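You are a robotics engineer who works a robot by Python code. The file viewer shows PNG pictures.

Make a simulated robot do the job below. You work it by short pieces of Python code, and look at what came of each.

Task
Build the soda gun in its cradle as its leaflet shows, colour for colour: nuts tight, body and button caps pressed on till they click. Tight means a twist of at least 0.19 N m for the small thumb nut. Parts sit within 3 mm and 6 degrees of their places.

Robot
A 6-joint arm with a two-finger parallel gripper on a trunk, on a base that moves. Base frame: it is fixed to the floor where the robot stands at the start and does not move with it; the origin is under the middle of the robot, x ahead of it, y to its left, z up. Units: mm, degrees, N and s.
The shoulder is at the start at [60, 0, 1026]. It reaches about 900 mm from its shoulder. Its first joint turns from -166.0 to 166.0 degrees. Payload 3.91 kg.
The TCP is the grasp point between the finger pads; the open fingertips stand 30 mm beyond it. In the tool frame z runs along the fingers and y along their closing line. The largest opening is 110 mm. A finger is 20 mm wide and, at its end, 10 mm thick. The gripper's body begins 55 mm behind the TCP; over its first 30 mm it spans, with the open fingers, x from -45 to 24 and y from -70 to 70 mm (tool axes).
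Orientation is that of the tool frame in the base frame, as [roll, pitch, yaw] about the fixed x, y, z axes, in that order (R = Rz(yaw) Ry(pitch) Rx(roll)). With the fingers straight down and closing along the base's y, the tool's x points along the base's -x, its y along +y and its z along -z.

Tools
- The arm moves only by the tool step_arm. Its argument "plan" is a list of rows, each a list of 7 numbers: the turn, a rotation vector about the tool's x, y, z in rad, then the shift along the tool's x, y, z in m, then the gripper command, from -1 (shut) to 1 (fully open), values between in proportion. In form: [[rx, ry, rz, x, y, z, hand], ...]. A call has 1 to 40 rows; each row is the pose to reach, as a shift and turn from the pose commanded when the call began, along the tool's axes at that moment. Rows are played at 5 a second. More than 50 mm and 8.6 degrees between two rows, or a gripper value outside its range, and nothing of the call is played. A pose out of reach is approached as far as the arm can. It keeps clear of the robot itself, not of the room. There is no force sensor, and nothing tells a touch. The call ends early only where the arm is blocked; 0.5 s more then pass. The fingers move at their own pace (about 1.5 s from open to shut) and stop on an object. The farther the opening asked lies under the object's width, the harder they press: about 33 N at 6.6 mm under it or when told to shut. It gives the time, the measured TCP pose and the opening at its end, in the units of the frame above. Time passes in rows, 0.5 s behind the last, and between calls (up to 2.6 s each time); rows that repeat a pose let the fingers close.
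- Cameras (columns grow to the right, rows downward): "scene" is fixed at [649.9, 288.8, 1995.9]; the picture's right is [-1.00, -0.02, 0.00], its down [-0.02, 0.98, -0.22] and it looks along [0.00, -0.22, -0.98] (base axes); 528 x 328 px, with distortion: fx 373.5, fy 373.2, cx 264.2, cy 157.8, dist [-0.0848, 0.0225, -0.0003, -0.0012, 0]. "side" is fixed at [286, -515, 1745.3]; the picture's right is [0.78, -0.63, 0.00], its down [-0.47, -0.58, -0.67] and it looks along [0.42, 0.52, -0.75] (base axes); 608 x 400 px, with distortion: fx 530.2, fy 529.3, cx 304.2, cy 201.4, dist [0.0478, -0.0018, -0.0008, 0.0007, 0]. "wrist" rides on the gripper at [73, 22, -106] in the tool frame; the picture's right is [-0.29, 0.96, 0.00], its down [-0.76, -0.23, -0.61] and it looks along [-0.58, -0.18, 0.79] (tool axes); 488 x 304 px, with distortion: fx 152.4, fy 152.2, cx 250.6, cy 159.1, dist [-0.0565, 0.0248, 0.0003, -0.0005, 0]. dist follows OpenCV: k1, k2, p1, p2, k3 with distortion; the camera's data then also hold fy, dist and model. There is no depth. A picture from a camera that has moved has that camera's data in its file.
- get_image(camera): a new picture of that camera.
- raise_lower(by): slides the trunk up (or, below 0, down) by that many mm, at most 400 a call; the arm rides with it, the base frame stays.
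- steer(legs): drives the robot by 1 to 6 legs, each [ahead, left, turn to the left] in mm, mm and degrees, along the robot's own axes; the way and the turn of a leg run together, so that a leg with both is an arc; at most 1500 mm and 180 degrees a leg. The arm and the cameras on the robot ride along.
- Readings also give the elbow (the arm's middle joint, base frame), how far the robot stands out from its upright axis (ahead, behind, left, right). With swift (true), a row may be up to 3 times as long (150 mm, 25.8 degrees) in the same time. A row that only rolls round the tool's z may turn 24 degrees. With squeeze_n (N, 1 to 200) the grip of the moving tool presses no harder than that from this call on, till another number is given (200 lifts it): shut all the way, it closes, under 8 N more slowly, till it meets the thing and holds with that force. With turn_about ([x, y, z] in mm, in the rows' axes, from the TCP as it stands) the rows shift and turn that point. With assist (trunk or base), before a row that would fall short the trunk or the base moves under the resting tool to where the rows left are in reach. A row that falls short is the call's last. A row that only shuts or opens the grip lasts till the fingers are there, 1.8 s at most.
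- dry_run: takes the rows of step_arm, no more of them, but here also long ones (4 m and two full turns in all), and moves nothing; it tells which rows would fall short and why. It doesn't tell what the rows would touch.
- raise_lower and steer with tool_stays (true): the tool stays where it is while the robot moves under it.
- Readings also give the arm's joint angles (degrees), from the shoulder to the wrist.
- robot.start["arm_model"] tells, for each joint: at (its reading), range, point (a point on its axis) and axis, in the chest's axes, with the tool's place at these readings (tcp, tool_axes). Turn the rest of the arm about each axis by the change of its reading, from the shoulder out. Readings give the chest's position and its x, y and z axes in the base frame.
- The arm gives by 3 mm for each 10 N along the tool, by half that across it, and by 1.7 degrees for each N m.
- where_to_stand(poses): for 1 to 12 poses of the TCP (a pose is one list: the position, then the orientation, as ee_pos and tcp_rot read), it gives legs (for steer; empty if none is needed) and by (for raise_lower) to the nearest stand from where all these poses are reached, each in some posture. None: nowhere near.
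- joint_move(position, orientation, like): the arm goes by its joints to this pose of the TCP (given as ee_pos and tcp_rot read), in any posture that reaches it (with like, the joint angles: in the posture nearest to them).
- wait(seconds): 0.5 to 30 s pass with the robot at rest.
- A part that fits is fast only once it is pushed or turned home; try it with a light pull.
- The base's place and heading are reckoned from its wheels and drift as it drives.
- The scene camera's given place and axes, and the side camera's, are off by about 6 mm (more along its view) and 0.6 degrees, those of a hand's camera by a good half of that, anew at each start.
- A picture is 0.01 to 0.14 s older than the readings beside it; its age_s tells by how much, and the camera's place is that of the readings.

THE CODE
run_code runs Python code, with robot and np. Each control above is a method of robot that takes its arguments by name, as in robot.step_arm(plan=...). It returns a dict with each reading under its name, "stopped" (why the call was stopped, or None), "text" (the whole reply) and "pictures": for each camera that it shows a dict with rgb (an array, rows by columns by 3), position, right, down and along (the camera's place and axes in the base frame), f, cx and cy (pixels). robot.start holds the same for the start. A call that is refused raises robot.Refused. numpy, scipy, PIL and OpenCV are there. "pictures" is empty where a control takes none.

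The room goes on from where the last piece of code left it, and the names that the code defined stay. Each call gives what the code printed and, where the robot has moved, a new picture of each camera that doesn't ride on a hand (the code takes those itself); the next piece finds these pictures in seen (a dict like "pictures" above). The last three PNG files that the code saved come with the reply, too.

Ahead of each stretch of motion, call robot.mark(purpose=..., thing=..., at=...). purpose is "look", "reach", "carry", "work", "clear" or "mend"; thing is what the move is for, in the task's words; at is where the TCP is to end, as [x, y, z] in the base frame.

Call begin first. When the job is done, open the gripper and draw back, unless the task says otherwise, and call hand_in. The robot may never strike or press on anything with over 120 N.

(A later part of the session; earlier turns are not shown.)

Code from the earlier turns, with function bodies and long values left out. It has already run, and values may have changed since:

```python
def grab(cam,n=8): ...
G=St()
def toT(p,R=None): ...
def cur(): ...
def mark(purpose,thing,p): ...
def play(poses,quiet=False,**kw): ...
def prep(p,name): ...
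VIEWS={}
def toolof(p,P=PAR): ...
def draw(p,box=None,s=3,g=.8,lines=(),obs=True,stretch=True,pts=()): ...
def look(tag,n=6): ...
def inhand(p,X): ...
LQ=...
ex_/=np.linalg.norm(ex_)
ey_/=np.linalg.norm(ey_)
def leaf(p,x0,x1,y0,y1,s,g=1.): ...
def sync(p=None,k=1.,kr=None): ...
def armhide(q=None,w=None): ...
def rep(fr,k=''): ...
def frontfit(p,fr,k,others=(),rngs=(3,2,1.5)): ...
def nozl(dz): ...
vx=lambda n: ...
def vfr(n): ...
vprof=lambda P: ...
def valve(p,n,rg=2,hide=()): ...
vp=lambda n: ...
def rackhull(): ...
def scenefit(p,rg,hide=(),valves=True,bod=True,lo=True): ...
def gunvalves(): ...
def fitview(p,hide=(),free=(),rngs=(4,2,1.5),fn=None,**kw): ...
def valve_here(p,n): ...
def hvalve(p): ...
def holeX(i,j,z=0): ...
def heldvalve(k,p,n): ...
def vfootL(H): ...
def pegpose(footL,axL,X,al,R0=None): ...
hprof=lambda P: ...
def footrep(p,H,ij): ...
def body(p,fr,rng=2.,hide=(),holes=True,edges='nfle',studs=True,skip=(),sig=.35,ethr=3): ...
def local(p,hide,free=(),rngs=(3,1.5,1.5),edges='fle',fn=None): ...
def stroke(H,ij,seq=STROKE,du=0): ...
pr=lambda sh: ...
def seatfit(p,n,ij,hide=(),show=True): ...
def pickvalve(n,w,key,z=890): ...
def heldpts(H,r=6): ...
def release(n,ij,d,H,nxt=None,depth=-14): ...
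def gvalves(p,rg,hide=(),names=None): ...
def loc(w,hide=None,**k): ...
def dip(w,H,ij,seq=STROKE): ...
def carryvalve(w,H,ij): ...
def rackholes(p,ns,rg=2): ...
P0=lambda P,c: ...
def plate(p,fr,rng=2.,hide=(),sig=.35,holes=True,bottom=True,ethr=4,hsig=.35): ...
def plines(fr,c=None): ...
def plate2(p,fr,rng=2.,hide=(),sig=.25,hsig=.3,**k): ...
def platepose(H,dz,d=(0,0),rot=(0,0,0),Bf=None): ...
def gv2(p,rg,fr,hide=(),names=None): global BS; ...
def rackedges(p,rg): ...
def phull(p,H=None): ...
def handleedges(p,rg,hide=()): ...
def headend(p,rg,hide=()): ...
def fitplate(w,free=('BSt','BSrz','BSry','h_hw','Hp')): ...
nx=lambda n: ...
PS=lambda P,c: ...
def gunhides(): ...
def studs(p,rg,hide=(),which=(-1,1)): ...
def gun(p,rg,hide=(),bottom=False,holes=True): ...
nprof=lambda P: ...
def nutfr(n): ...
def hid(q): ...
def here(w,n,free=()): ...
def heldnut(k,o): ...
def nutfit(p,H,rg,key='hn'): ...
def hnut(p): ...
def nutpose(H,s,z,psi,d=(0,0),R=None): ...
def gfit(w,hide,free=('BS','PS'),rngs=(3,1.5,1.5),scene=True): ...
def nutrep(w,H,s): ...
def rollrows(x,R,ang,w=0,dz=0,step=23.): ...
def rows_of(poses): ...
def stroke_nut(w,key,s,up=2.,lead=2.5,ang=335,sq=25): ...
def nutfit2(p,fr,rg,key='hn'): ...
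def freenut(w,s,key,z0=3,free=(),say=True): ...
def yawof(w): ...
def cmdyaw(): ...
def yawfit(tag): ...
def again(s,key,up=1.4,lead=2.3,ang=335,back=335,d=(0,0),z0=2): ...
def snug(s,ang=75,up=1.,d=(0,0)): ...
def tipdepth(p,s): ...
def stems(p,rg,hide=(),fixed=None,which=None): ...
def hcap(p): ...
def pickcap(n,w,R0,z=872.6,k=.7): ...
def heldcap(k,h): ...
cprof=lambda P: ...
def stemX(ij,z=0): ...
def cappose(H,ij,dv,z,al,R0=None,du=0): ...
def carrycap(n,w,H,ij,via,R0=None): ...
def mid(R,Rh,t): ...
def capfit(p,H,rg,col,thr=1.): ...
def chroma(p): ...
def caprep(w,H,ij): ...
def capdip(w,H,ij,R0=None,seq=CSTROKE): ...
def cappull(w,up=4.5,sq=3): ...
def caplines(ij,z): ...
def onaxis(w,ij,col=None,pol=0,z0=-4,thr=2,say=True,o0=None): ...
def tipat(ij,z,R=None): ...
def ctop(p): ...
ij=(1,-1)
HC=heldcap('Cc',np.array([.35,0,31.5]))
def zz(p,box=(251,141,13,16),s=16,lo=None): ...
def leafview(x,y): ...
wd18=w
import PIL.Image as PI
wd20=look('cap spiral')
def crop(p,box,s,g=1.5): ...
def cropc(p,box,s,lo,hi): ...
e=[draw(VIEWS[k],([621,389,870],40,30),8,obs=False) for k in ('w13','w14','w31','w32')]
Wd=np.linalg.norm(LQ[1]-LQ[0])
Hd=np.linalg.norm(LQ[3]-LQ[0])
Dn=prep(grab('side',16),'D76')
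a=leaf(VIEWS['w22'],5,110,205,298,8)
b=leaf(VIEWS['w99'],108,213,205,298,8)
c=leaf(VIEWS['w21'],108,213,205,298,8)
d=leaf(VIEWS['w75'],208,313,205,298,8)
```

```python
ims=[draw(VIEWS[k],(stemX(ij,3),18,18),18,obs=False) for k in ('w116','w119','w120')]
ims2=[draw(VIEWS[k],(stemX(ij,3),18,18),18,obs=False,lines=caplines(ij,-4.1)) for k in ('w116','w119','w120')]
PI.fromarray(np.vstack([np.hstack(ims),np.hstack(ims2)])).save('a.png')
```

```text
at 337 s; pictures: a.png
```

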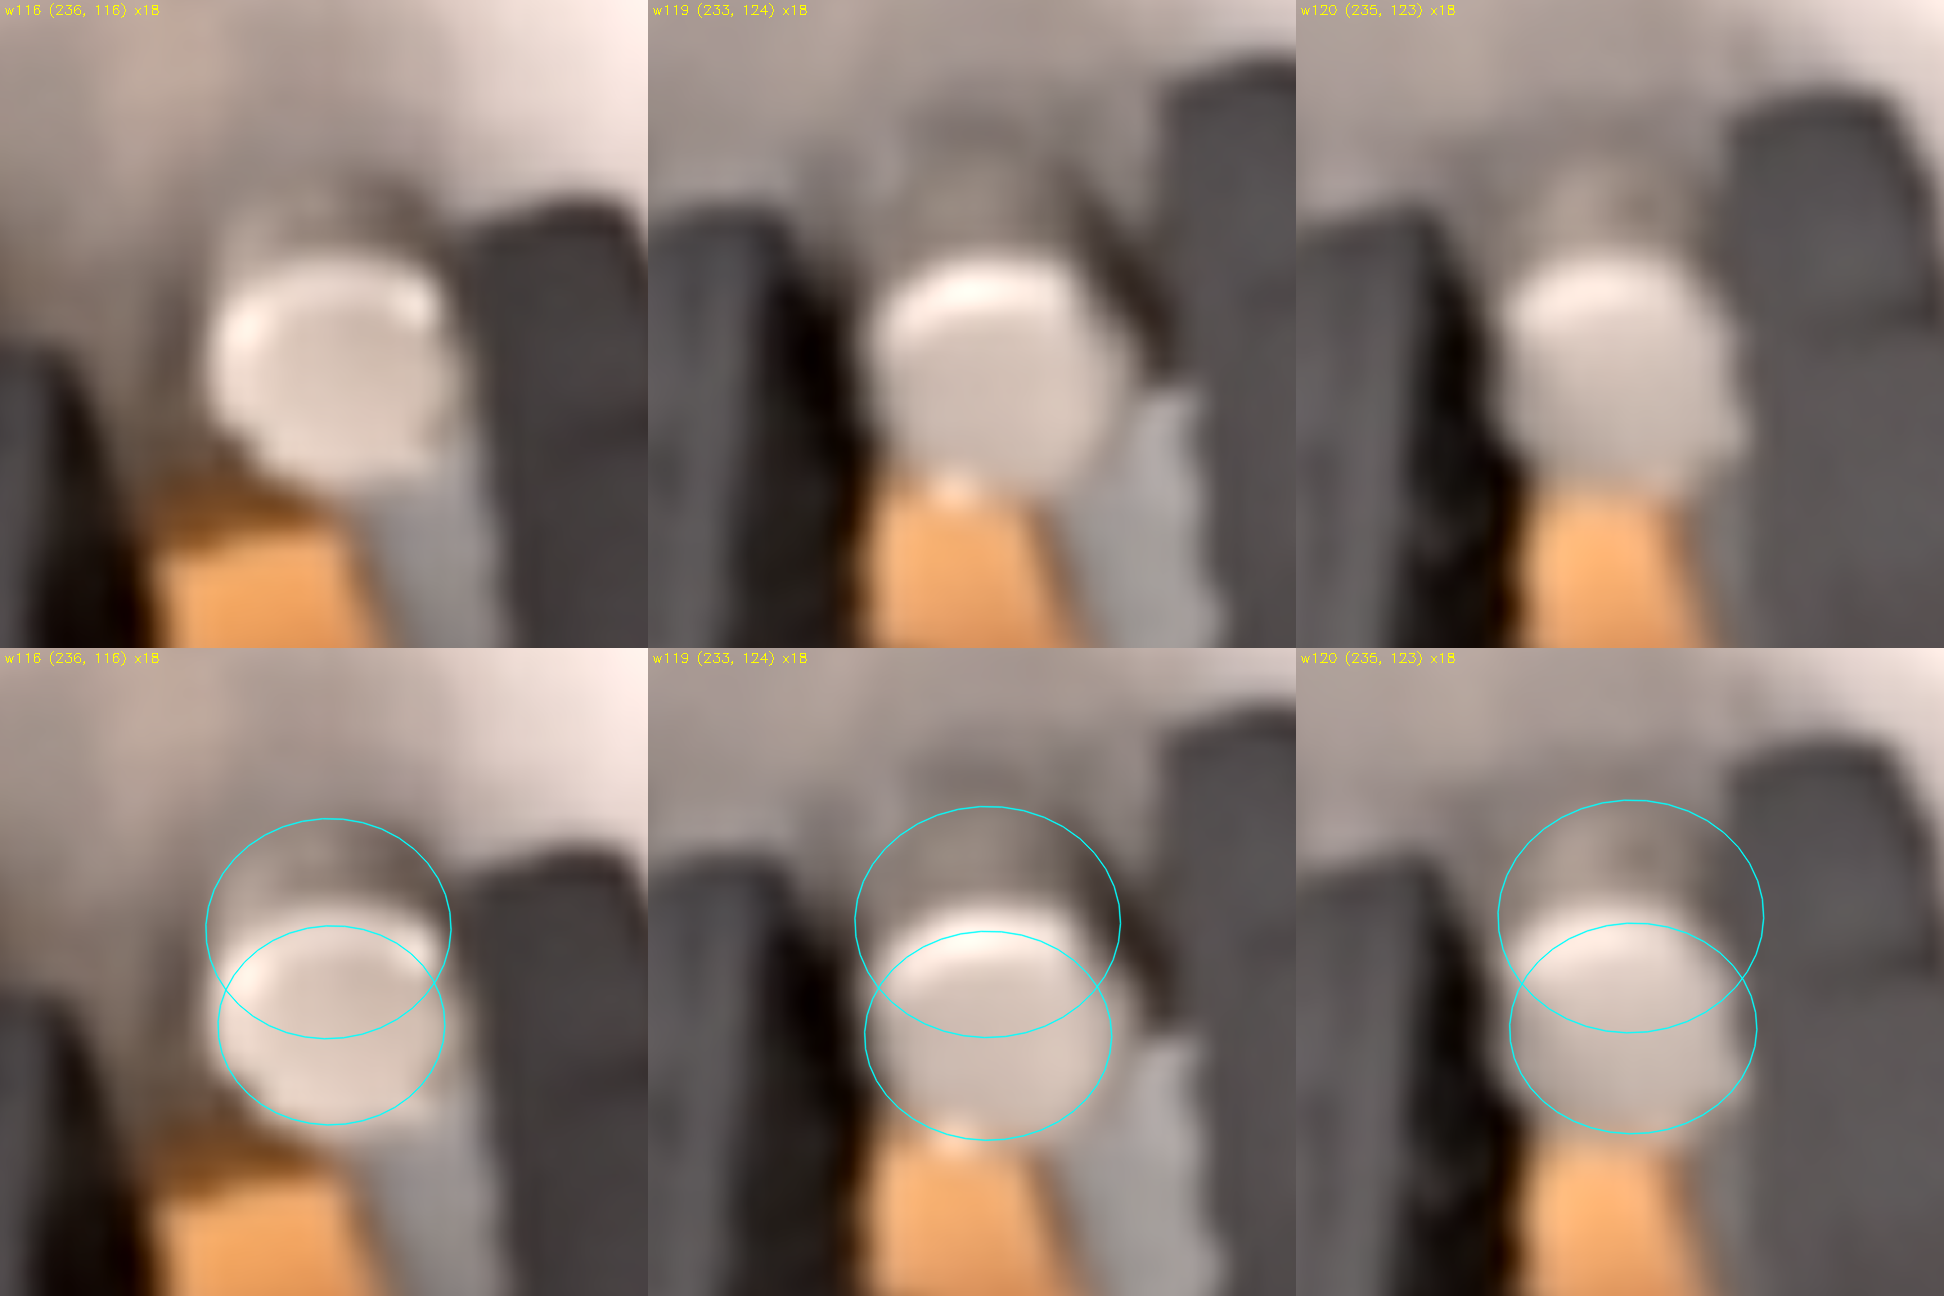

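```python
for k in range(110,137):
    p=VIEWS['w%d'%k];t,R=toolof(p);x,Rc=toT(*p['cmd']);xm=toT(p['tm'][0],p['tm'][1])[0]
    print(k,p['tag'].ljust(16),'cmd',x.round(1),'true-cmd',(t-x).round(2),'meas-cmd',(xm-x).round(2),'true z',t[2].round(2),'w',p['w'])
```

```text
110 white over       cmd [635.4 286.9 981.4] true-cmd [-0.6 -0.2  0.2] meas-cmd [-0.1  0.8 -0.4] true z 981.56 w 14.6
111 cap on           cmd [635.2 295.7 970.6] true-cmd [ 1.3  1.1 -0.1] meas-cmd [ 1.6  2.8 -0. ] true z 970.53 w 14.6
112 cap pressed      cmd [634.6 295.2 959.6] true-cmd [1.8 0.9 8.9] meas-cmd [2.4 1.9 7.9] true z 968.49 w 15.0
113 cap pull         cmd [634.6 295.2 973. ] true-cmd [ 1.4 -0.4 -1.6] meas-cmd [ 2.6  0.9 -0.3] true z 971.39 w 15.3
114 cap pull2        cmd [634.6 295.2 978. ] true-cmd [ 0.7 -0.1  0.1] meas-cmd [ 0.6  0.8 -0.1] true z 978.09 w 15.3
115 cap on2          cmd [636.2 295.7 966. ] true-cmd [0.5 0.5 2.1] meas-cmd [0.8 1.9 2.5] true z 968.05 w 14.8
116 cap free         cmd [635.9 295.4 985. ] true-cmd [-0.4 -0.7  0.4] meas-cmd [ 0.9 -0.6  1.1] true z 985.4 w 21.7
117 press22          cmd [636.3 295.6 973.2] true-cmd [1.2 0.5 7.7] meas-cmd [1.3 1.8 8.2] true z 980.87 w 0.0
118 press45          cmd [636.3 295.6 965.2] true-cmd [ 1.1  0.1 15.5] meas-cmd [ 1.2  1.5 16.1] true z 980.68 w 0.0
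119 astride          cmd [636.5 295.5 969.6] true-cmd [-0.4  1.8 -1.3] meas-cmd [ 0.2  3.9 -0.7] true z 968.32 w 20.8
120 soft grip        cmd [636.3 295.5 969.7] true-cmd [ 0.5 -0.2 -0.6] meas-cmd [ 0.9  0.9 -0.3] true z 969.09 w 15.6
121 soft pull        cmd [636.5 295.5 976.7] true-cmd [-0.1  0.1 -2.3] meas-cmd [ 0.1  0.9 -2.6] true z 974.46 w 15.6
122 soft pull2       cmd [636.4 295.4 980.7] true-cmd [ 1.2 -0.2 -1.2] meas-cmd [ 1.2  0.4 -1. ] true z 979.55 w 15.6
123 straight hover   cmd [636.9 296.  974.8] true-cmd [-1.1  0.3  0. ] meas-cmd [-0.1  0.6  0.1] true z 974.87 w 14.6
124 straight hover2  cmd [636.8 295.9 973.5] true-cmd [ 0.4 -0.8 -0.3] meas-cmd [ 0.6 -0.1  0.1] true z 973.15 w 14.6
125 straight 1       cmd [636.8 295.9 970.2] true-cmd [ 0.4 -0.7  1.2] meas-cmd [0.6 0.5 0.6] true z 971.45 w 14.6
126 straight 2       cmd [636.8 296.  966.7] true-cmd [ 0.1 -0.4  3.2] meas-cmd [0.6 1.  3.6] true z 969.95 w 14.6
127 straight 3       cmd [636.7 296.  963.7] true-cmd [ 0.1 -0.1  6.1] meas-cmd [0.6 1.4 6.5] true z 969.84 w 14.6
128 straight 4       cmd [636.8 296.  959.7] true-cmd [ 0.4 -0.3  8.8] meas-cmd [0.6 1.3 8.1] true z 968.53 w 14.9
129 soft             cmd [636.6 296.  968.2] true-cmd [0.6 0.  0.9] meas-cmd [1.  1.7 1.5] true z 969.11 w 15.3
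130 pull             cmd [636.6 296.  972.5] true-cmd [-0.7 -0.2  1.2] meas-cmd [-0.3  1.   2.1] true z 973.71 w 15.3
131 clear            cmd [ 637.1  295.8 1000.7] true-cmd [ 0.8 -1.3  0.8] meas-cmd [ 0.1 -0.4  0.4] true z 1001.49 w 14.7
132 hover4           cmd [637.  295.9 975.2] true-cmd [-0.6  1.  -1.7] meas-cmd [ 0.5  2.1 -1. ] true z 973.49 w 14.7
133 in4              cmd [636.7 296.1 967.2] true-cmd [0.8 0.3 1.6] meas-cmd [0.6 2.4 1.2] true z 968.83 w 14.7
134 press4           cmd [636.8 296.  961.5] true-cmd [0.4 0.1 6.7] meas-cmd [0.8 2.1 7. ] true z 968.22 w 14.7
135 cap pull         cmd [636.8 296.  974.2] true-cmd [ 0.5 -0.4 -0.4] meas-cmd [0.8 1.  0.8] true z 973.78 w 15.3
136 cap spiral       cmd [639.5 296.  967.2] true-cmd [-1.5  0.1  1.4] meas-cmd [-0.8  1.7  1.3] true z 968.55 w 14.5
at 337 s; pictures: none, as the robot has not moved
```

```python
mark('mend','white button cap (lift clear, set on again)',cappose(HC,ij,0,4,0)[0])
rows=[(*cappose(HC,ij,0,z,0,du=du),0) for z,du in ((-4,.8),(-1,0),(6,0),(18,0),(30,0),(34,0),(26,0),(16,0),(9,0),(5,0),(4,0))]
play(rows)
we1=look('cap hover5');gfit(we1,hcap);caprep(we1,HC,ij)
print('true-cmd',(toolof(we1)[0]-cur()[0]).round(2))
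PI.fromarray(np.hstack([zz(wd20),zz(we1)])).save('a.png')
```

```text
t 339.9 meas [636.6 297.8 976.9] err [-0.4  1.8  0.2] rot [0.2, -0.0, -0.04] w 14.5 q [14, 25, 0, 125, 0, 30, 1] 
w137 res 0.17 dt [1.01, -1.78, 0.27] dr [-0.04, -0.08, 0.05] BS [621.28, 327.92, 917.89] [0.18, 0.5, 0.07] PS [np.float64(0.07), np.float64(0.06), np.float64(0.1)]
cap base - stem top [0.27, 0.07, 4.84] cmd deficit 0.84
true-cmd [0.1 0.1 0.8]
at 340 s; pictures: scene, side, a.png
```

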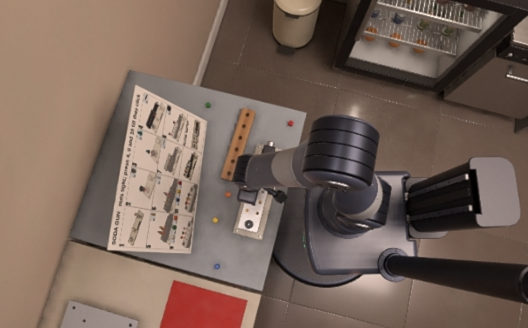

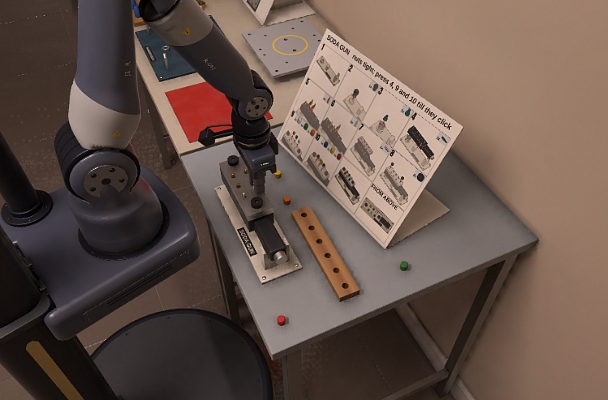

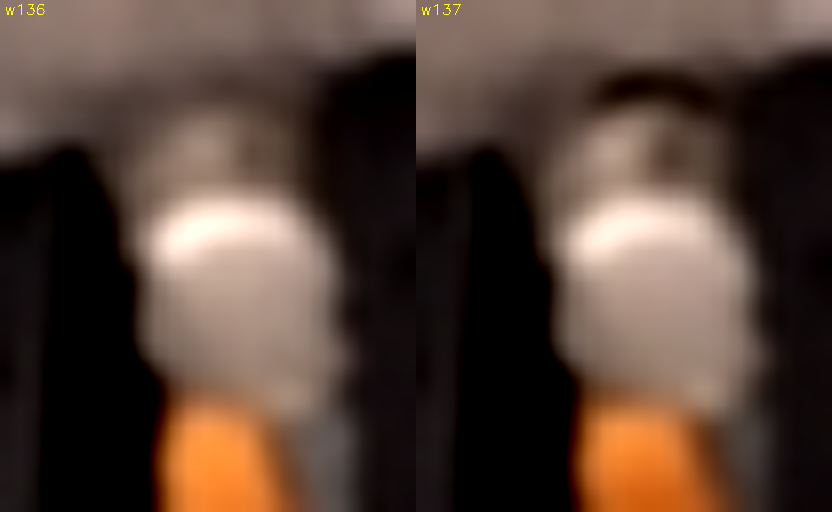

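```python
mark('carry','white button cap',cappose(HC,ij,0,-5.5,0)[0])
play([(*cappose(HC,ij,0,z,0,du=-.1),0) for z in (2,0,-2,-4,-5.5)])
we2=look('cap in5');gfit(we2,hcap);caprep(we2,HC,ij)
print('true-cmd',(toolof(we2)[0]-cur()[0]).round(2))
PI.fromarray(np.hstack([zz(we1),zz(we2)])).save('a.png')
```

```text
t 341.1 meas [637.3 296.7 968.3] err [0.5 0.6 1.1] rot [0.2, -0.1, -0.04] w 14.5 q [14, 27, 0, 126, 0, 28, 1] 
w138 res 0.19 dt [-0.57, -0.78, 0.63] dr [-0.08, -0.01, 0.07] BS [621.3, 327.86, 917.94] [0.17, 0.38, 0.05] PS [np.float64(0.07), np.float64(0.04), np.float64(0.1)]
cap base - stem top [-0.18, 0.15, -4.08] cmd deficit 1.51
true-cmd [-0.1  0.   1.5]
at 341 s; pictures: scene, side, a.png
```

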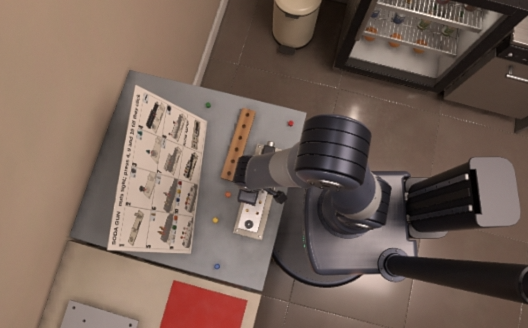

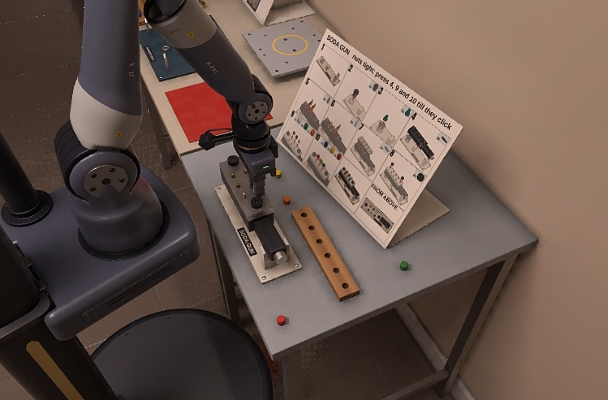

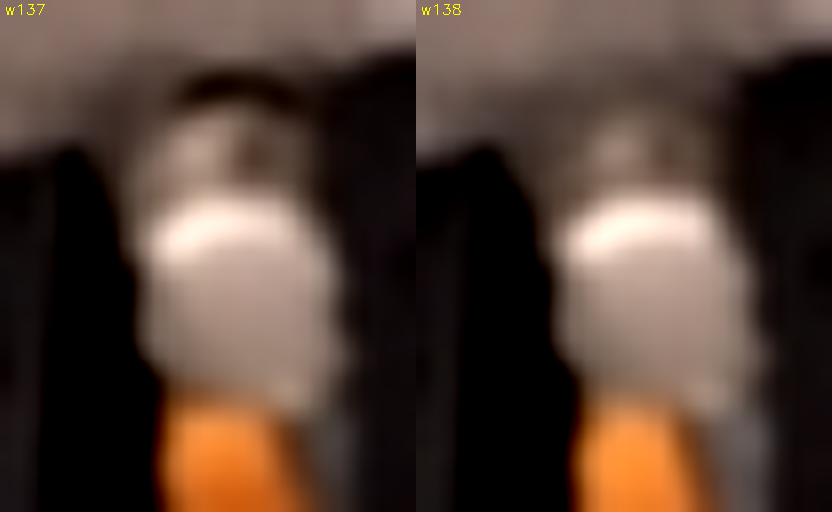

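```python
x,R=cur()
mark('work','white button cap',tipat(ij,9.4)[0])
rows=[(x+[0,0,1.3],R,21),(x+[0,0,1.5],R,21),(*tipat(ij,6),21),(*tipat(ij,14),21),(*tipat(ij,15),21),(*tipat(ij,15),0),(*tipat(ij,12.5),0)]
rows+=[(*tipat(ij,z),0) for z in (10,7,4,1,-2,-5,-7.5,-9.7,-11.4)]
try: play(rows)
except RuntimeError as e: print(e)
we3=look('press70');gfit(we3,ctop)
print('tips over stem top',(toolof(we3)[0]-[0,0,30]-stemX(ij)).round(2),'true-cmd',(toolof(we3)[0]-cur()[0]).round(2))
PI.fromarray(np.hstack([crop(VIEWS['w118'],(200,100,300,190),8),crop(we3,(200,100,300,190),8)])).save('a.png')
```

```text
t 345.5 meas [640.  296.4 981.1] err [ 3.4  0.5 21.2] rot [0.3, -0.5, -0.14] w 0.1 q [14, 24, 0, 125, 0, 30, 1] STOP stopped in row 16: the arm was blocked; the commanded pose is now the measured one
time_s: 345.5
ee_pos: [681.3, 124.1, 981.0]
tcp_rot: [179.7, 0.5, 166.0]
grip_width: 0.1
joint angles: [13.6, 23.9, 0.0, 125.2, 0.4, 30.4, 1.0]
elbow: [537.2, 157.8, 1491.1]
joints allow a turn about the tool's z of: [170.0, -170.0]
trunk travel left (down, up): [-586.0, 4.0]
robot x, y, heading: [358.2, 182.5, 0.8]
stands out: [374.0, 296.0, 296.0, 296.0]
chest position: [358.2, 182.2, 1144.3]
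chest axes: [[0.9998, 0.0179, -0.0002], [-0.0179, 0.9998, -0.0003], [0.0002, 0.0003, 1.0]]
stopped in row 16: the arm was blocked; the commanded pose is now the measured one
stopped
w139 res 0.17 dt [-0.54, -1.65, 0.06] dr [-0.04, -0.02, 0.05] BS [621.42, 327.82, 917.81] [0.12, 0.37, 0.08] PS [np.float64(0.11), np.float64(0.03), np.float64(0.11)]
tips over stem top [ 2.1 -0.6  9.8] true-cmd [-1.3 -1.1 -0.1]
at 346 s; pictures: scene, side, a.png
```

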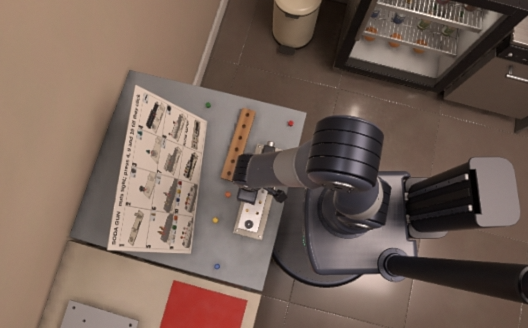

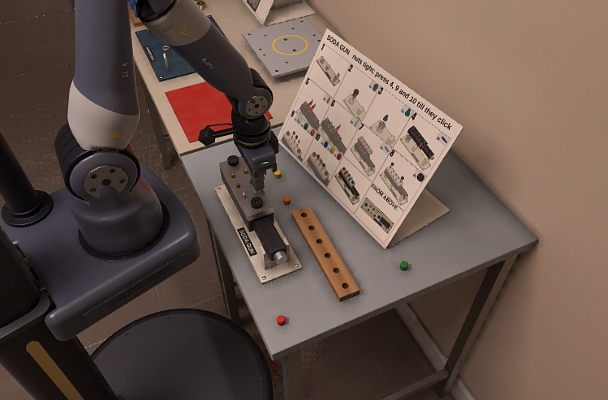

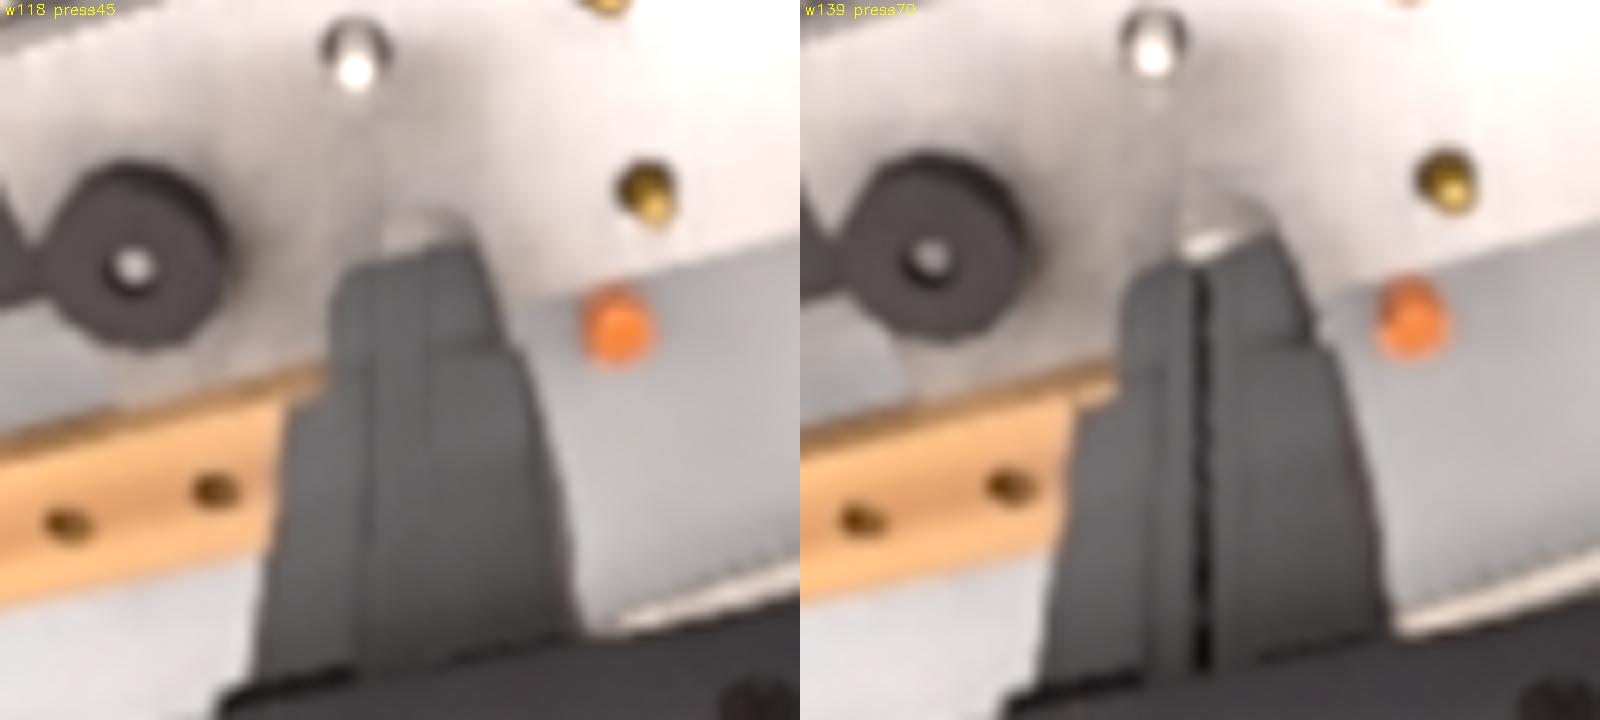

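```python
G.w=0
sync(we3,k=[.5,.5,1.],kr=1.)
mark('reach','white button cap (light pull)',tipat(ij,-2.0)[0])
play([(*tipat(ij,13),0),(*tipat(ij,14),20),(*tipat(ij,12),20),(*tipat(ij,6),20),(*tipat(ij,1),20),(*tipat(ij,-2.0),20)])
we4=look('astride5');gfit(we4,hcap)
print('tips over stem top',(toolof(we4)[0]-[0,0,30]-stemX(ij)).round(2),'true-cmd',(toolof(we4)[0]-cur()[0]).round(2))
PI.fromarray(np.hstack([draw(p,(stemX(ij,3),18,18),18,obs=False,lines=caplines(ij,-4.1)) for p in (VIEWS['w119'],we4)])).save('a.png')
```

```text
true-cmd [-1.28, -1.11, -0.1] rot [-0.09, -0.05, 0.15]
t 347.1 meas [636.8 296.3 967.3] err [-0.1  0.5 -1.9] rot [-0.1, 0.0, -0.04] w 20.1 q [14, 27, 0, 126, 0, 28, 1] 
w140 res 0.17 dt [-0.6, -1.29, 0.36] dr [-0.0, -0.02, 0.08] BS [621.32, 327.89, 917.9] [0.14, 0.43, 0.03] PS [np.float64(0.08), np.float64(0.05), np.float64(0.09)]
tips over stem top [-0.3 -0.7 -3.1] true-cmd [-0.6 -0.6 -1.1]
at 347 s; pictures: scene, side, a.png
```

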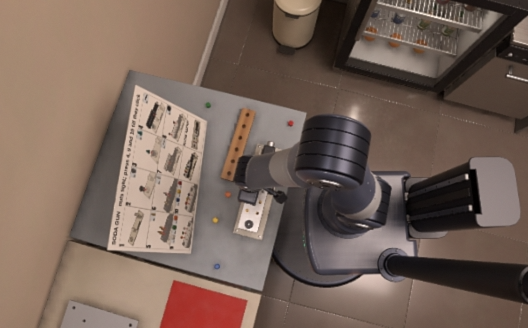

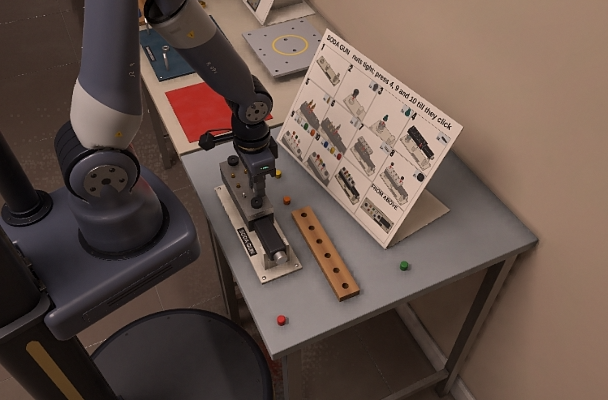

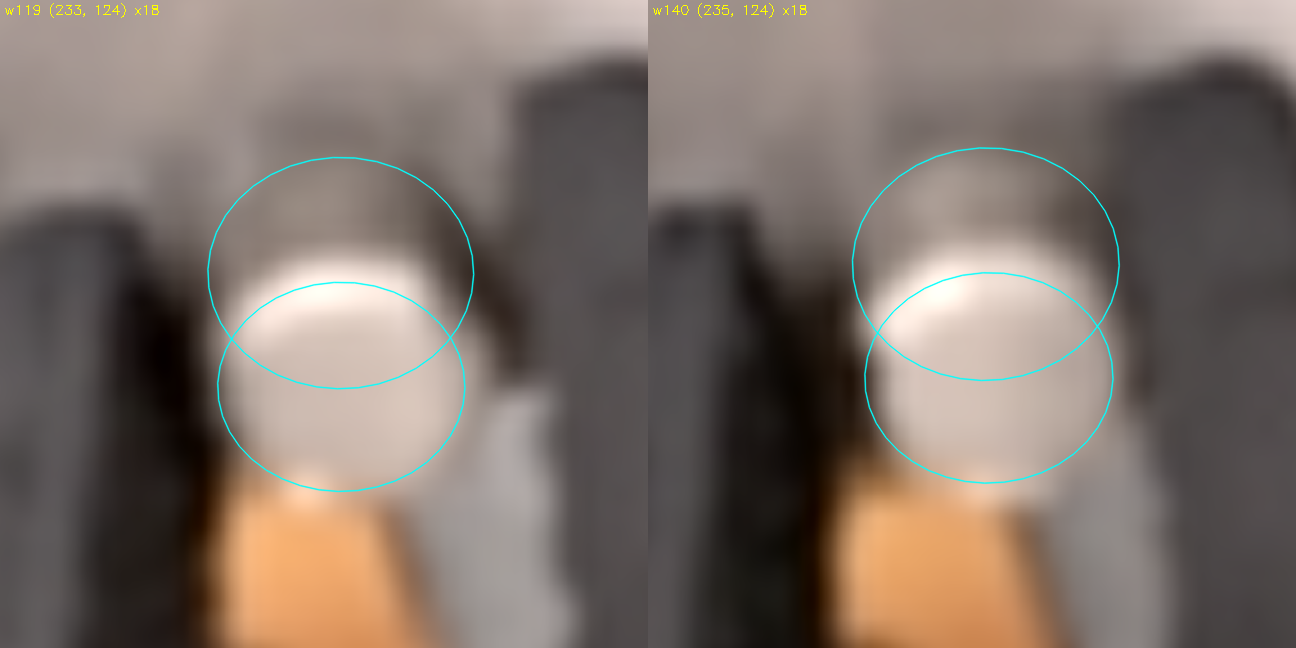

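```python
sync(we4,k=[.5,.5,.5],kr=.3)
x,R=tipat(ij,-2.5);x=x+[.3,.1,0]
mark('work','white button cap (light pull)',x+[0,0,7])
play([(x,R,20),(x,R,15.2),(x,R,15.2),(x,R,15.2)],squeeze_n=1)
we5=look('soft grip5');gfit(we5,hcap)
print('tips over stem top',(toolof(we5)[0]-[0,0,30]-stemX(ij)).round(2),'true-cmd',(toolof(we5)[0]-cur()[0]).round(2))
play([(x+[0,0,z],R,15.2) for z in (1.5,3,5,7)])
we6=look('soft pull5');gfit(we6,hcap)
print('tips over stem top',(toolof(we6)[0]-[0,0,30]-stemX(ij)).round(2),'true-cmd',(toolof(we6)[0]-cur()[0]).round(2))
PI.fromarray(np.hstack([zz(we4),zz(we5),zz(we6)])).save('a.png')
```

```text
true-cmd [-0.59, -0.57, -1.05] rot [-0.02, -0.01, 0.05]
t 349.3 meas [637.  298.1 967.7] err [-0.   2.1 -1. ] rot [-0.3, 0.1, -0.14] w 22.3 q [13, 27, 0, 126, 0, 28, 2] 
w141 res 0.18 dt [-0.15, -1.11, -0.31] dr [0.05, -0.05, 0.02] BS [621.36, 327.9, 917.92] [0.18, 0.44, 0.04] PS [np.float64(0.09), np.float64(0.05), np.float64(0.09)]
tips over stem top [-0.2  0.6 -3.2] true-cmd [-0.7  0.5 -0.7]
t 351.2 meas [636.9 296.8 974.5] err [-0.2  0.9 -1.2] rot [-0.2, 0.2, -0.04] w 24.3 q [13, 26, 0, 125, 0, 30, 2] 
w142 res 0.17 dt [-0.13, -1.27, -0.08] dr [-0.01, -0.03, 0.02] BS [621.42, 327.84, 917.85] [0.15, 0.42, 0.02] PS [np.float64(0.11), np.float64(0.04), np.float64(0.08)]
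tips over stem top [0.4 0.2 3.1] true-cmd [-0.   0.1 -1.4]
at 351 s; pictures: scene, side, a.png
```

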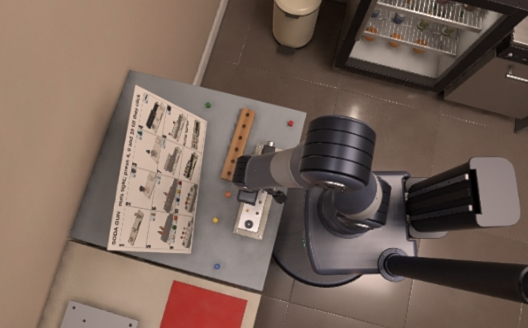

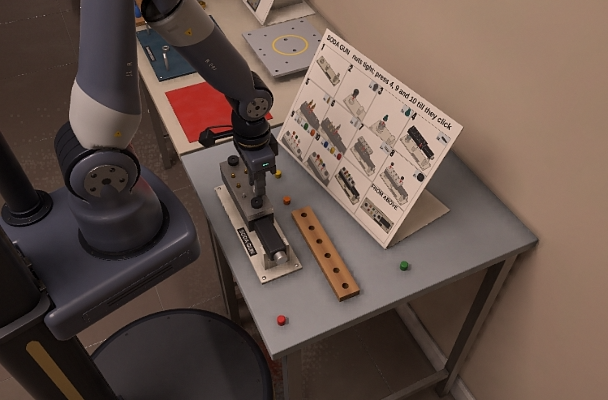

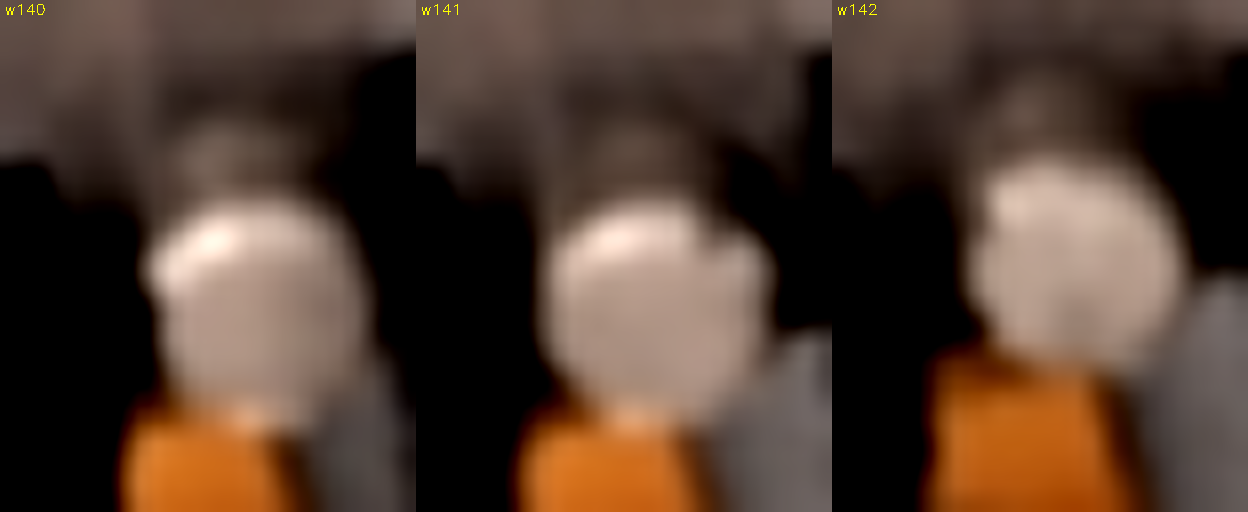

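```python
x,R=tipat(ij,-2.0);x=x+[.3,0,0]
mark('work','white button cap (light pull)',x+[0,0,7])
play([(x+[0,0,3],R,20),(x,R,18.8),(x,R,15.4),(x,R,15.4)],squeeze_n=200)
we7=look('soft grip6');gfit(we7,hcap)
print('tips over stem top',(toolof(we7)[0]-[0,0,30]-stemX(ij)).round(2),'true-cmd',(toolof(we7)[0]-cur()[0]).round(2))
PI.fromarray(np.hstack([zz(we5),zz(VIEWS['w120']),zz(we7)])).save('a.png')
```

```text
t 352.8 meas [637.  296.9 968. ] err [-0.2  1.1 -1.2] rot [0.0, 0.3, -0.14] w 15.7 q [14, 27, 0, 125, 0, 28, 1] 
w143 res 0.17 dt [0.24, -0.83, 0.68] dr [-0.01, -0.02, 0.08] BS [621.52, 327.75, 917.86] [0.16, 0.4, 0.02] PS [np.float64(0.13), np.float64(0.02), np.float64(0.09)]
tips over stem top [ 0.2  0.2 -2.6] true-cmd [-0.2  0.2 -0.6]
at 353 s; pictures: scene, side, a.png
```

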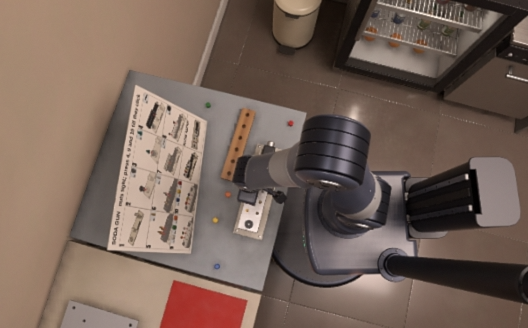

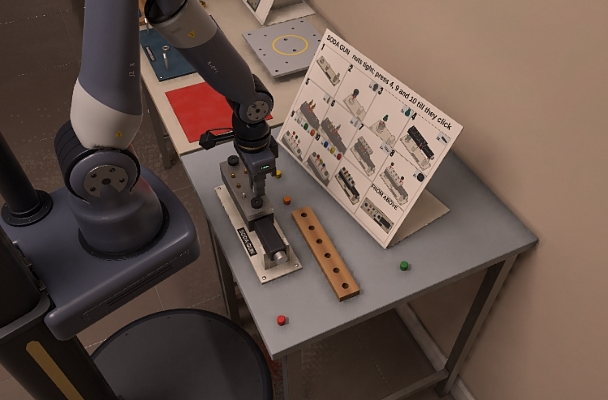

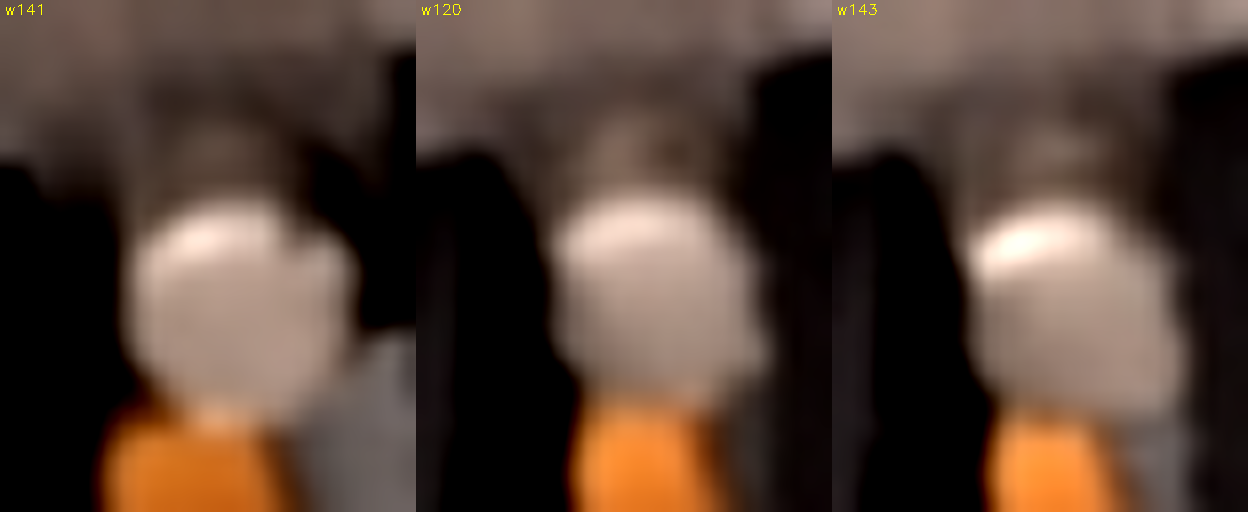

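```python
x,R=cur()
play([(x+[0,0,z],R,15.4) for z in (1.5,3,5,7)])
we8=look('soft pull6');gfit(we8,hcap)
print('tips over stem top',(toolof(we8)[0]-[0,0,30]-stemX(ij)).round(2),'true-cmd',(toolof(we8)[0]-cur()[0]).round(2))
PI.fromarray(np.vstack([np.hstack([zz(we7),zz(we8),zz(we6)]),np.hstack([draw(p,(stemX(ij,3),13,13),16,obs=False,lines=caplines(ij,-4.1)) for p in (we7,we8,we6)])])).save('a.png')
```

```text
t 353.9 meas [637.6 295.9 975.7] err [ 0.4  0.1 -0.5] rot [0.0, 0.3, -0.24] w 15.7 q [14, 25, 0, 125, 0, 30, 1] 
w144 res 0.16 dt [-0.89, -0.73, -0.52] dr [-0.06, -0.01, 0.12] BS [621.52, 327.75, 917.82] [0.15, 0.35, 0.03] PS [np.float64(0.13), np.float64(0.01), np.float64(0.09)]
tips over stem top [-0.  -0.2  4.3] true-cmd [-0.5 -0.2 -0.7]
at 354 s; pictures: scene, side, a.png
```

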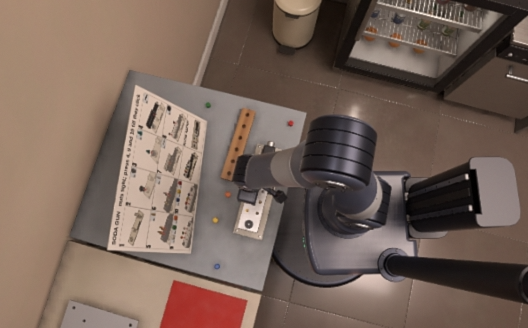

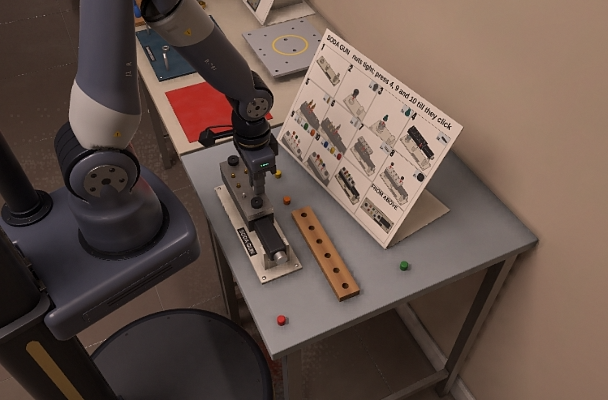

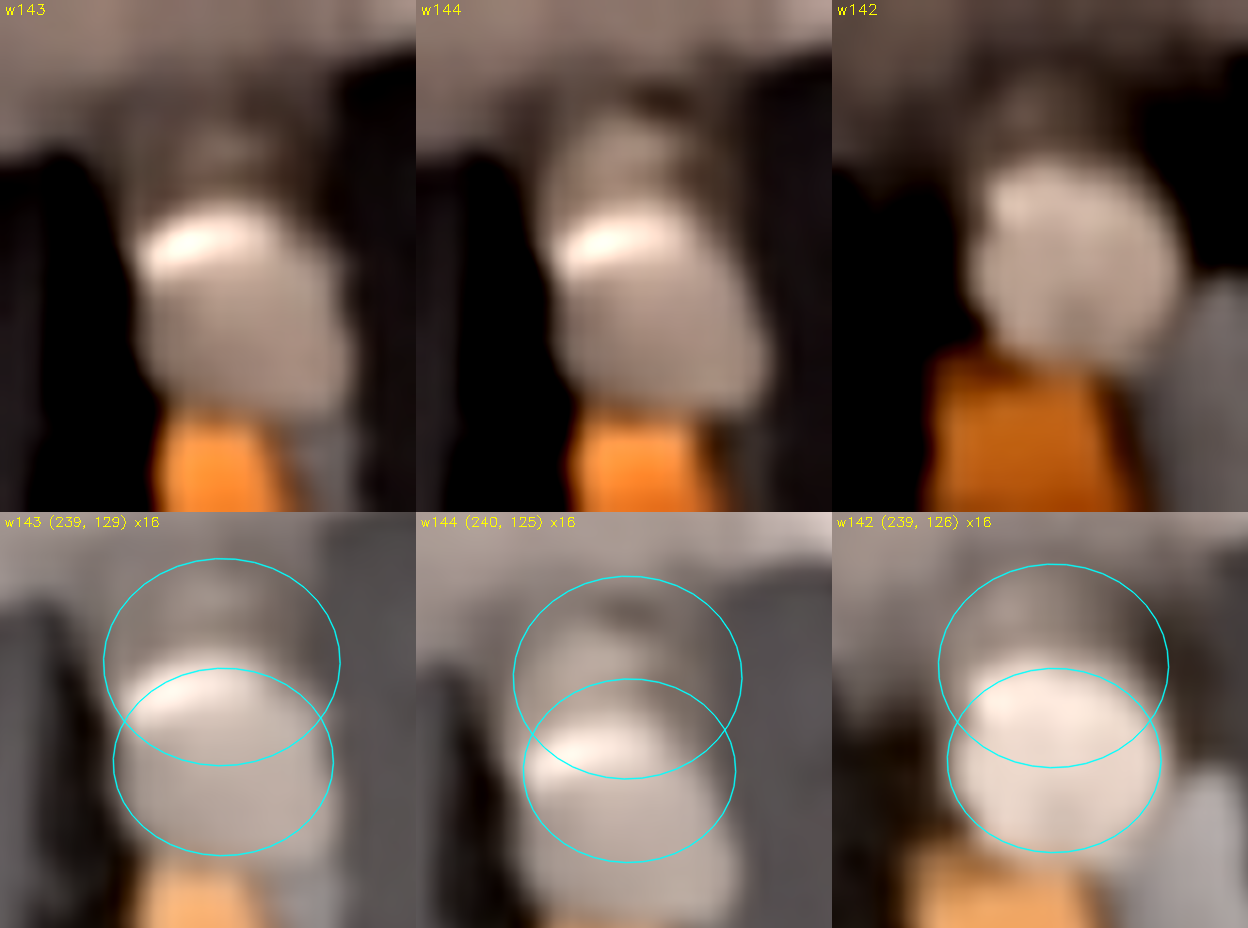

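```python
h=inhand(we7,stemX(ij,-4.1)+[.3,0,0]);print(h)
HC=heldcap('Cd',h)
x,R=cur()
mark('mend','white button cap (lift clear, set on again)',cappose(HC,ij,0,3,0)[0])
rows=[(x,R,0)]+[(*cappose(HC,ij,0,z,0),0) for z in (10,22,32,24,14,7,3.5)]
play(rows)
wf1=look('cap hover6');gfit(wf1,hcap);caprep(wf1,HC,ij)
print('true-cmd',(toolof(wf1)[0]-cur()[0]).round(2))
PI.fromarray(np.hstack([zz(we1),zz(we8),zz(wf1)])).save('a.png')
```

```text
[-0.2 -0.2 31.5]
t 356.6 meas [637.  297.  974.8] err [ 0.5  1.3 -1.4] rot [0.0, 0.1, -0.24] w 14.9 q [13, 25, 0, 125, 0, 30, 2] 
w145 res 0.19 dt [-0.28, -0.4, -0.29] dr [-0.04, -0.04, 0.09] BS [621.42, 327.9, 917.94] [0.2, 0.47, -0.03] PS [np.float64(0.1), np.float64(0.05), np.float64(0.07)]
cap base - stem top [-0.19, 0.48, 2.45] cmd deficit -0.99
true-cmd [-0.3  0.6 -1. ]
at 357 s; pictures: scene, side, a.png
```

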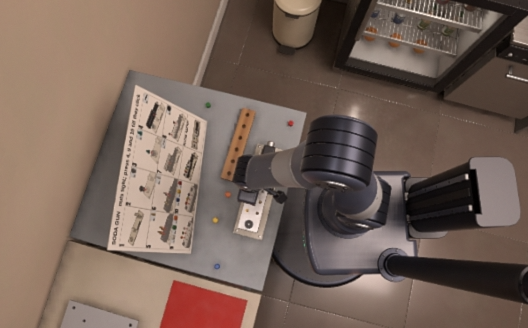

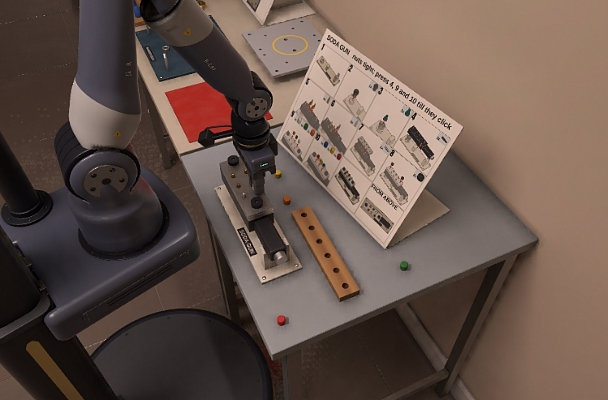

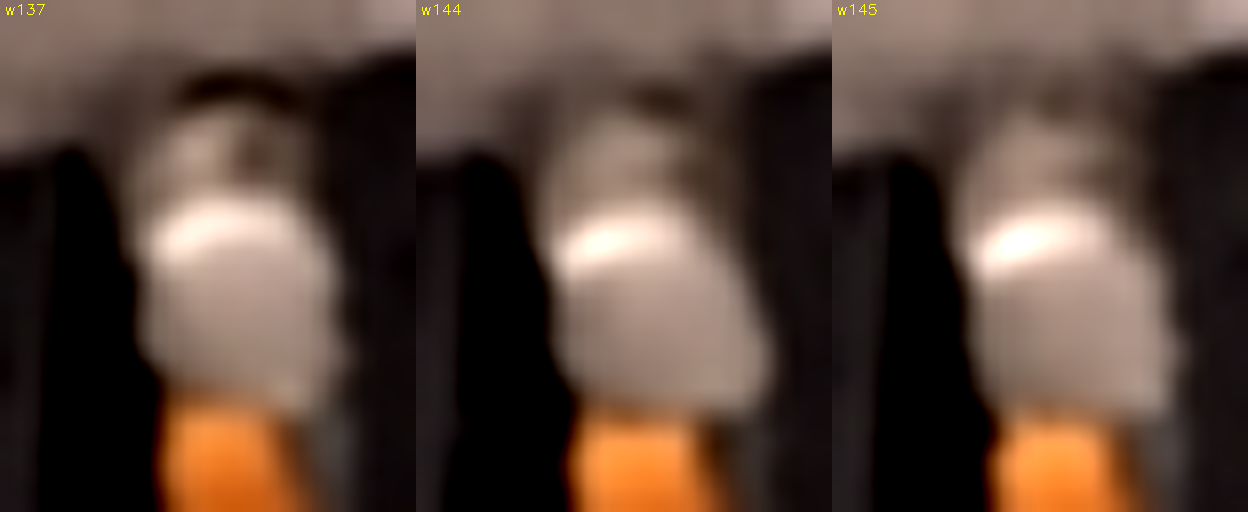

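```python
sync(wf1,k=[.3,.4,.5],kr=.3)
mark('work','white button cap',cappose(HC,ij,0,-4,0)[0])
play([(*cappose(HC,ij,0,z,0),0) for z in (1,-1,-3,-5,-6.5,-8)])
wf2=look('cap in6');gfit(wf2,hcap);caprep(wf2,HC,ij)
print('true-cmd',(toolof(wf2)[0]-cur()[0]).round(2))
PI.fromarray(np.hstack([zz(we2),zz(wf1),zz(wf2)])).save('a.png')
```

```text
true-cmd [-0.29, 0.63, -0.99] rot [-0.03, 0.03, -0.02]
t 358.0 meas [637.6 296.7 968.1] err [1.2 0.8 3.4] rot [0.0, 0.1, -0.24] w 14.9 q [14, 27, 0, 125, 0, 28, 1] 
w146 res 0.18 dt [0.2, -1.15, -0.35] dr [0.02, -0.05, 0.1] BS [621.5, 327.87, 917.9] [0.19, 0.42, -0.01] PS [np.float64(0.12), np.float64(0.05), np.float64(0.07)]
cap base - stem top [0.6, -0.05, -5.79] cmd deficit 2.19
true-cmd [ 0.8 -0.1  2.2]
at 358 s; pictures: scene, side, a.png
```

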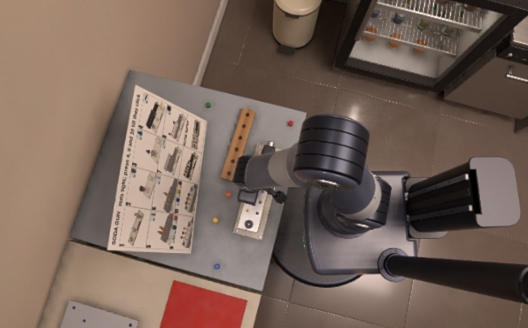

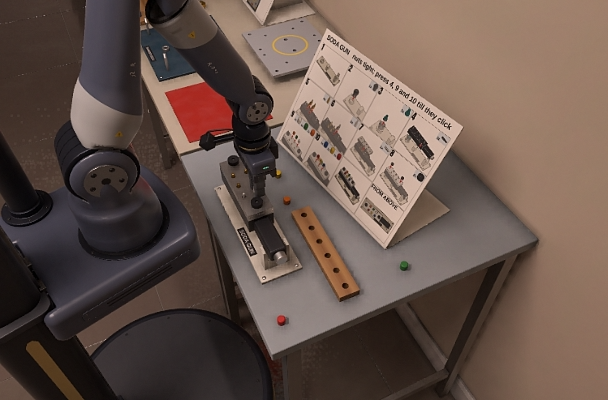

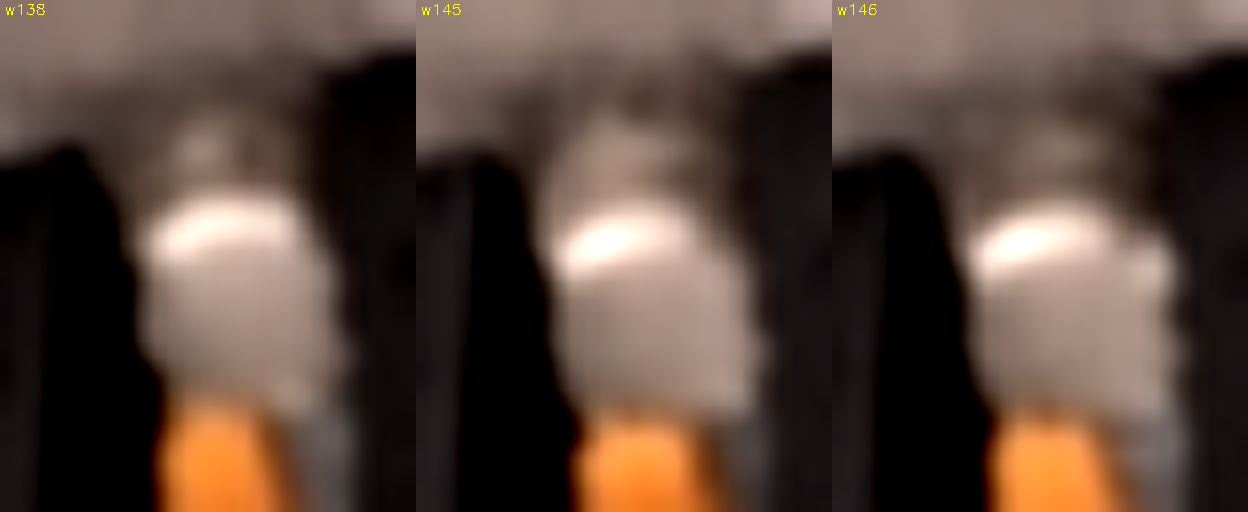

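```python
play([(*cappose(HC,ij,0,z,0,du=.2),0) for z in (-9.3,-10.5,-11.3,-11.3,-11.3,-11.3)])
wf3=look('cap press6');gfit(wf3,hcap);caprep(wf3,HC,ij)
print('true-cmd',(toolof(wf3)[0]-cur()[0]).round(2),toolof(wf3)[0].round(2))
PI.fromarray(np.vstack([np.hstack([zz(wd18),zz(we7),zz(wf2),zz(wf3)]),np.hstack([draw(p,(stemX(ij,3),13,13),16,obs=False,lines=caplines(ij,-4.1)) for p in (wd18,we7,wf2,wf3)])])).save('a.png')
```

```text
t 359.3 meas [637.2 296.8 968. ] err [0.6 0.9 6.6] rot [-0.0, -0.1, -0.24] w 14.9 q [13, 27, 0, 126, 0, 27, 2] 
w147 res 0.17 dt [-0.26, -0.65, -0.76] dr [-0.06, -0.04, 0.16] BS [621.49, 327.81, 917.9] [0.17, 0.43, -0.02] PS [np.float64(0.12), np.float64(0.03), np.float64(0.07)]
cap base - stem top [0.46, 0.13, -6.06] cmd deficit 5.25
true-cmd [0.3 0.1 5.2] [636.9 296.  966.6]
at 359 s; pictures: scene, side, a.png
```

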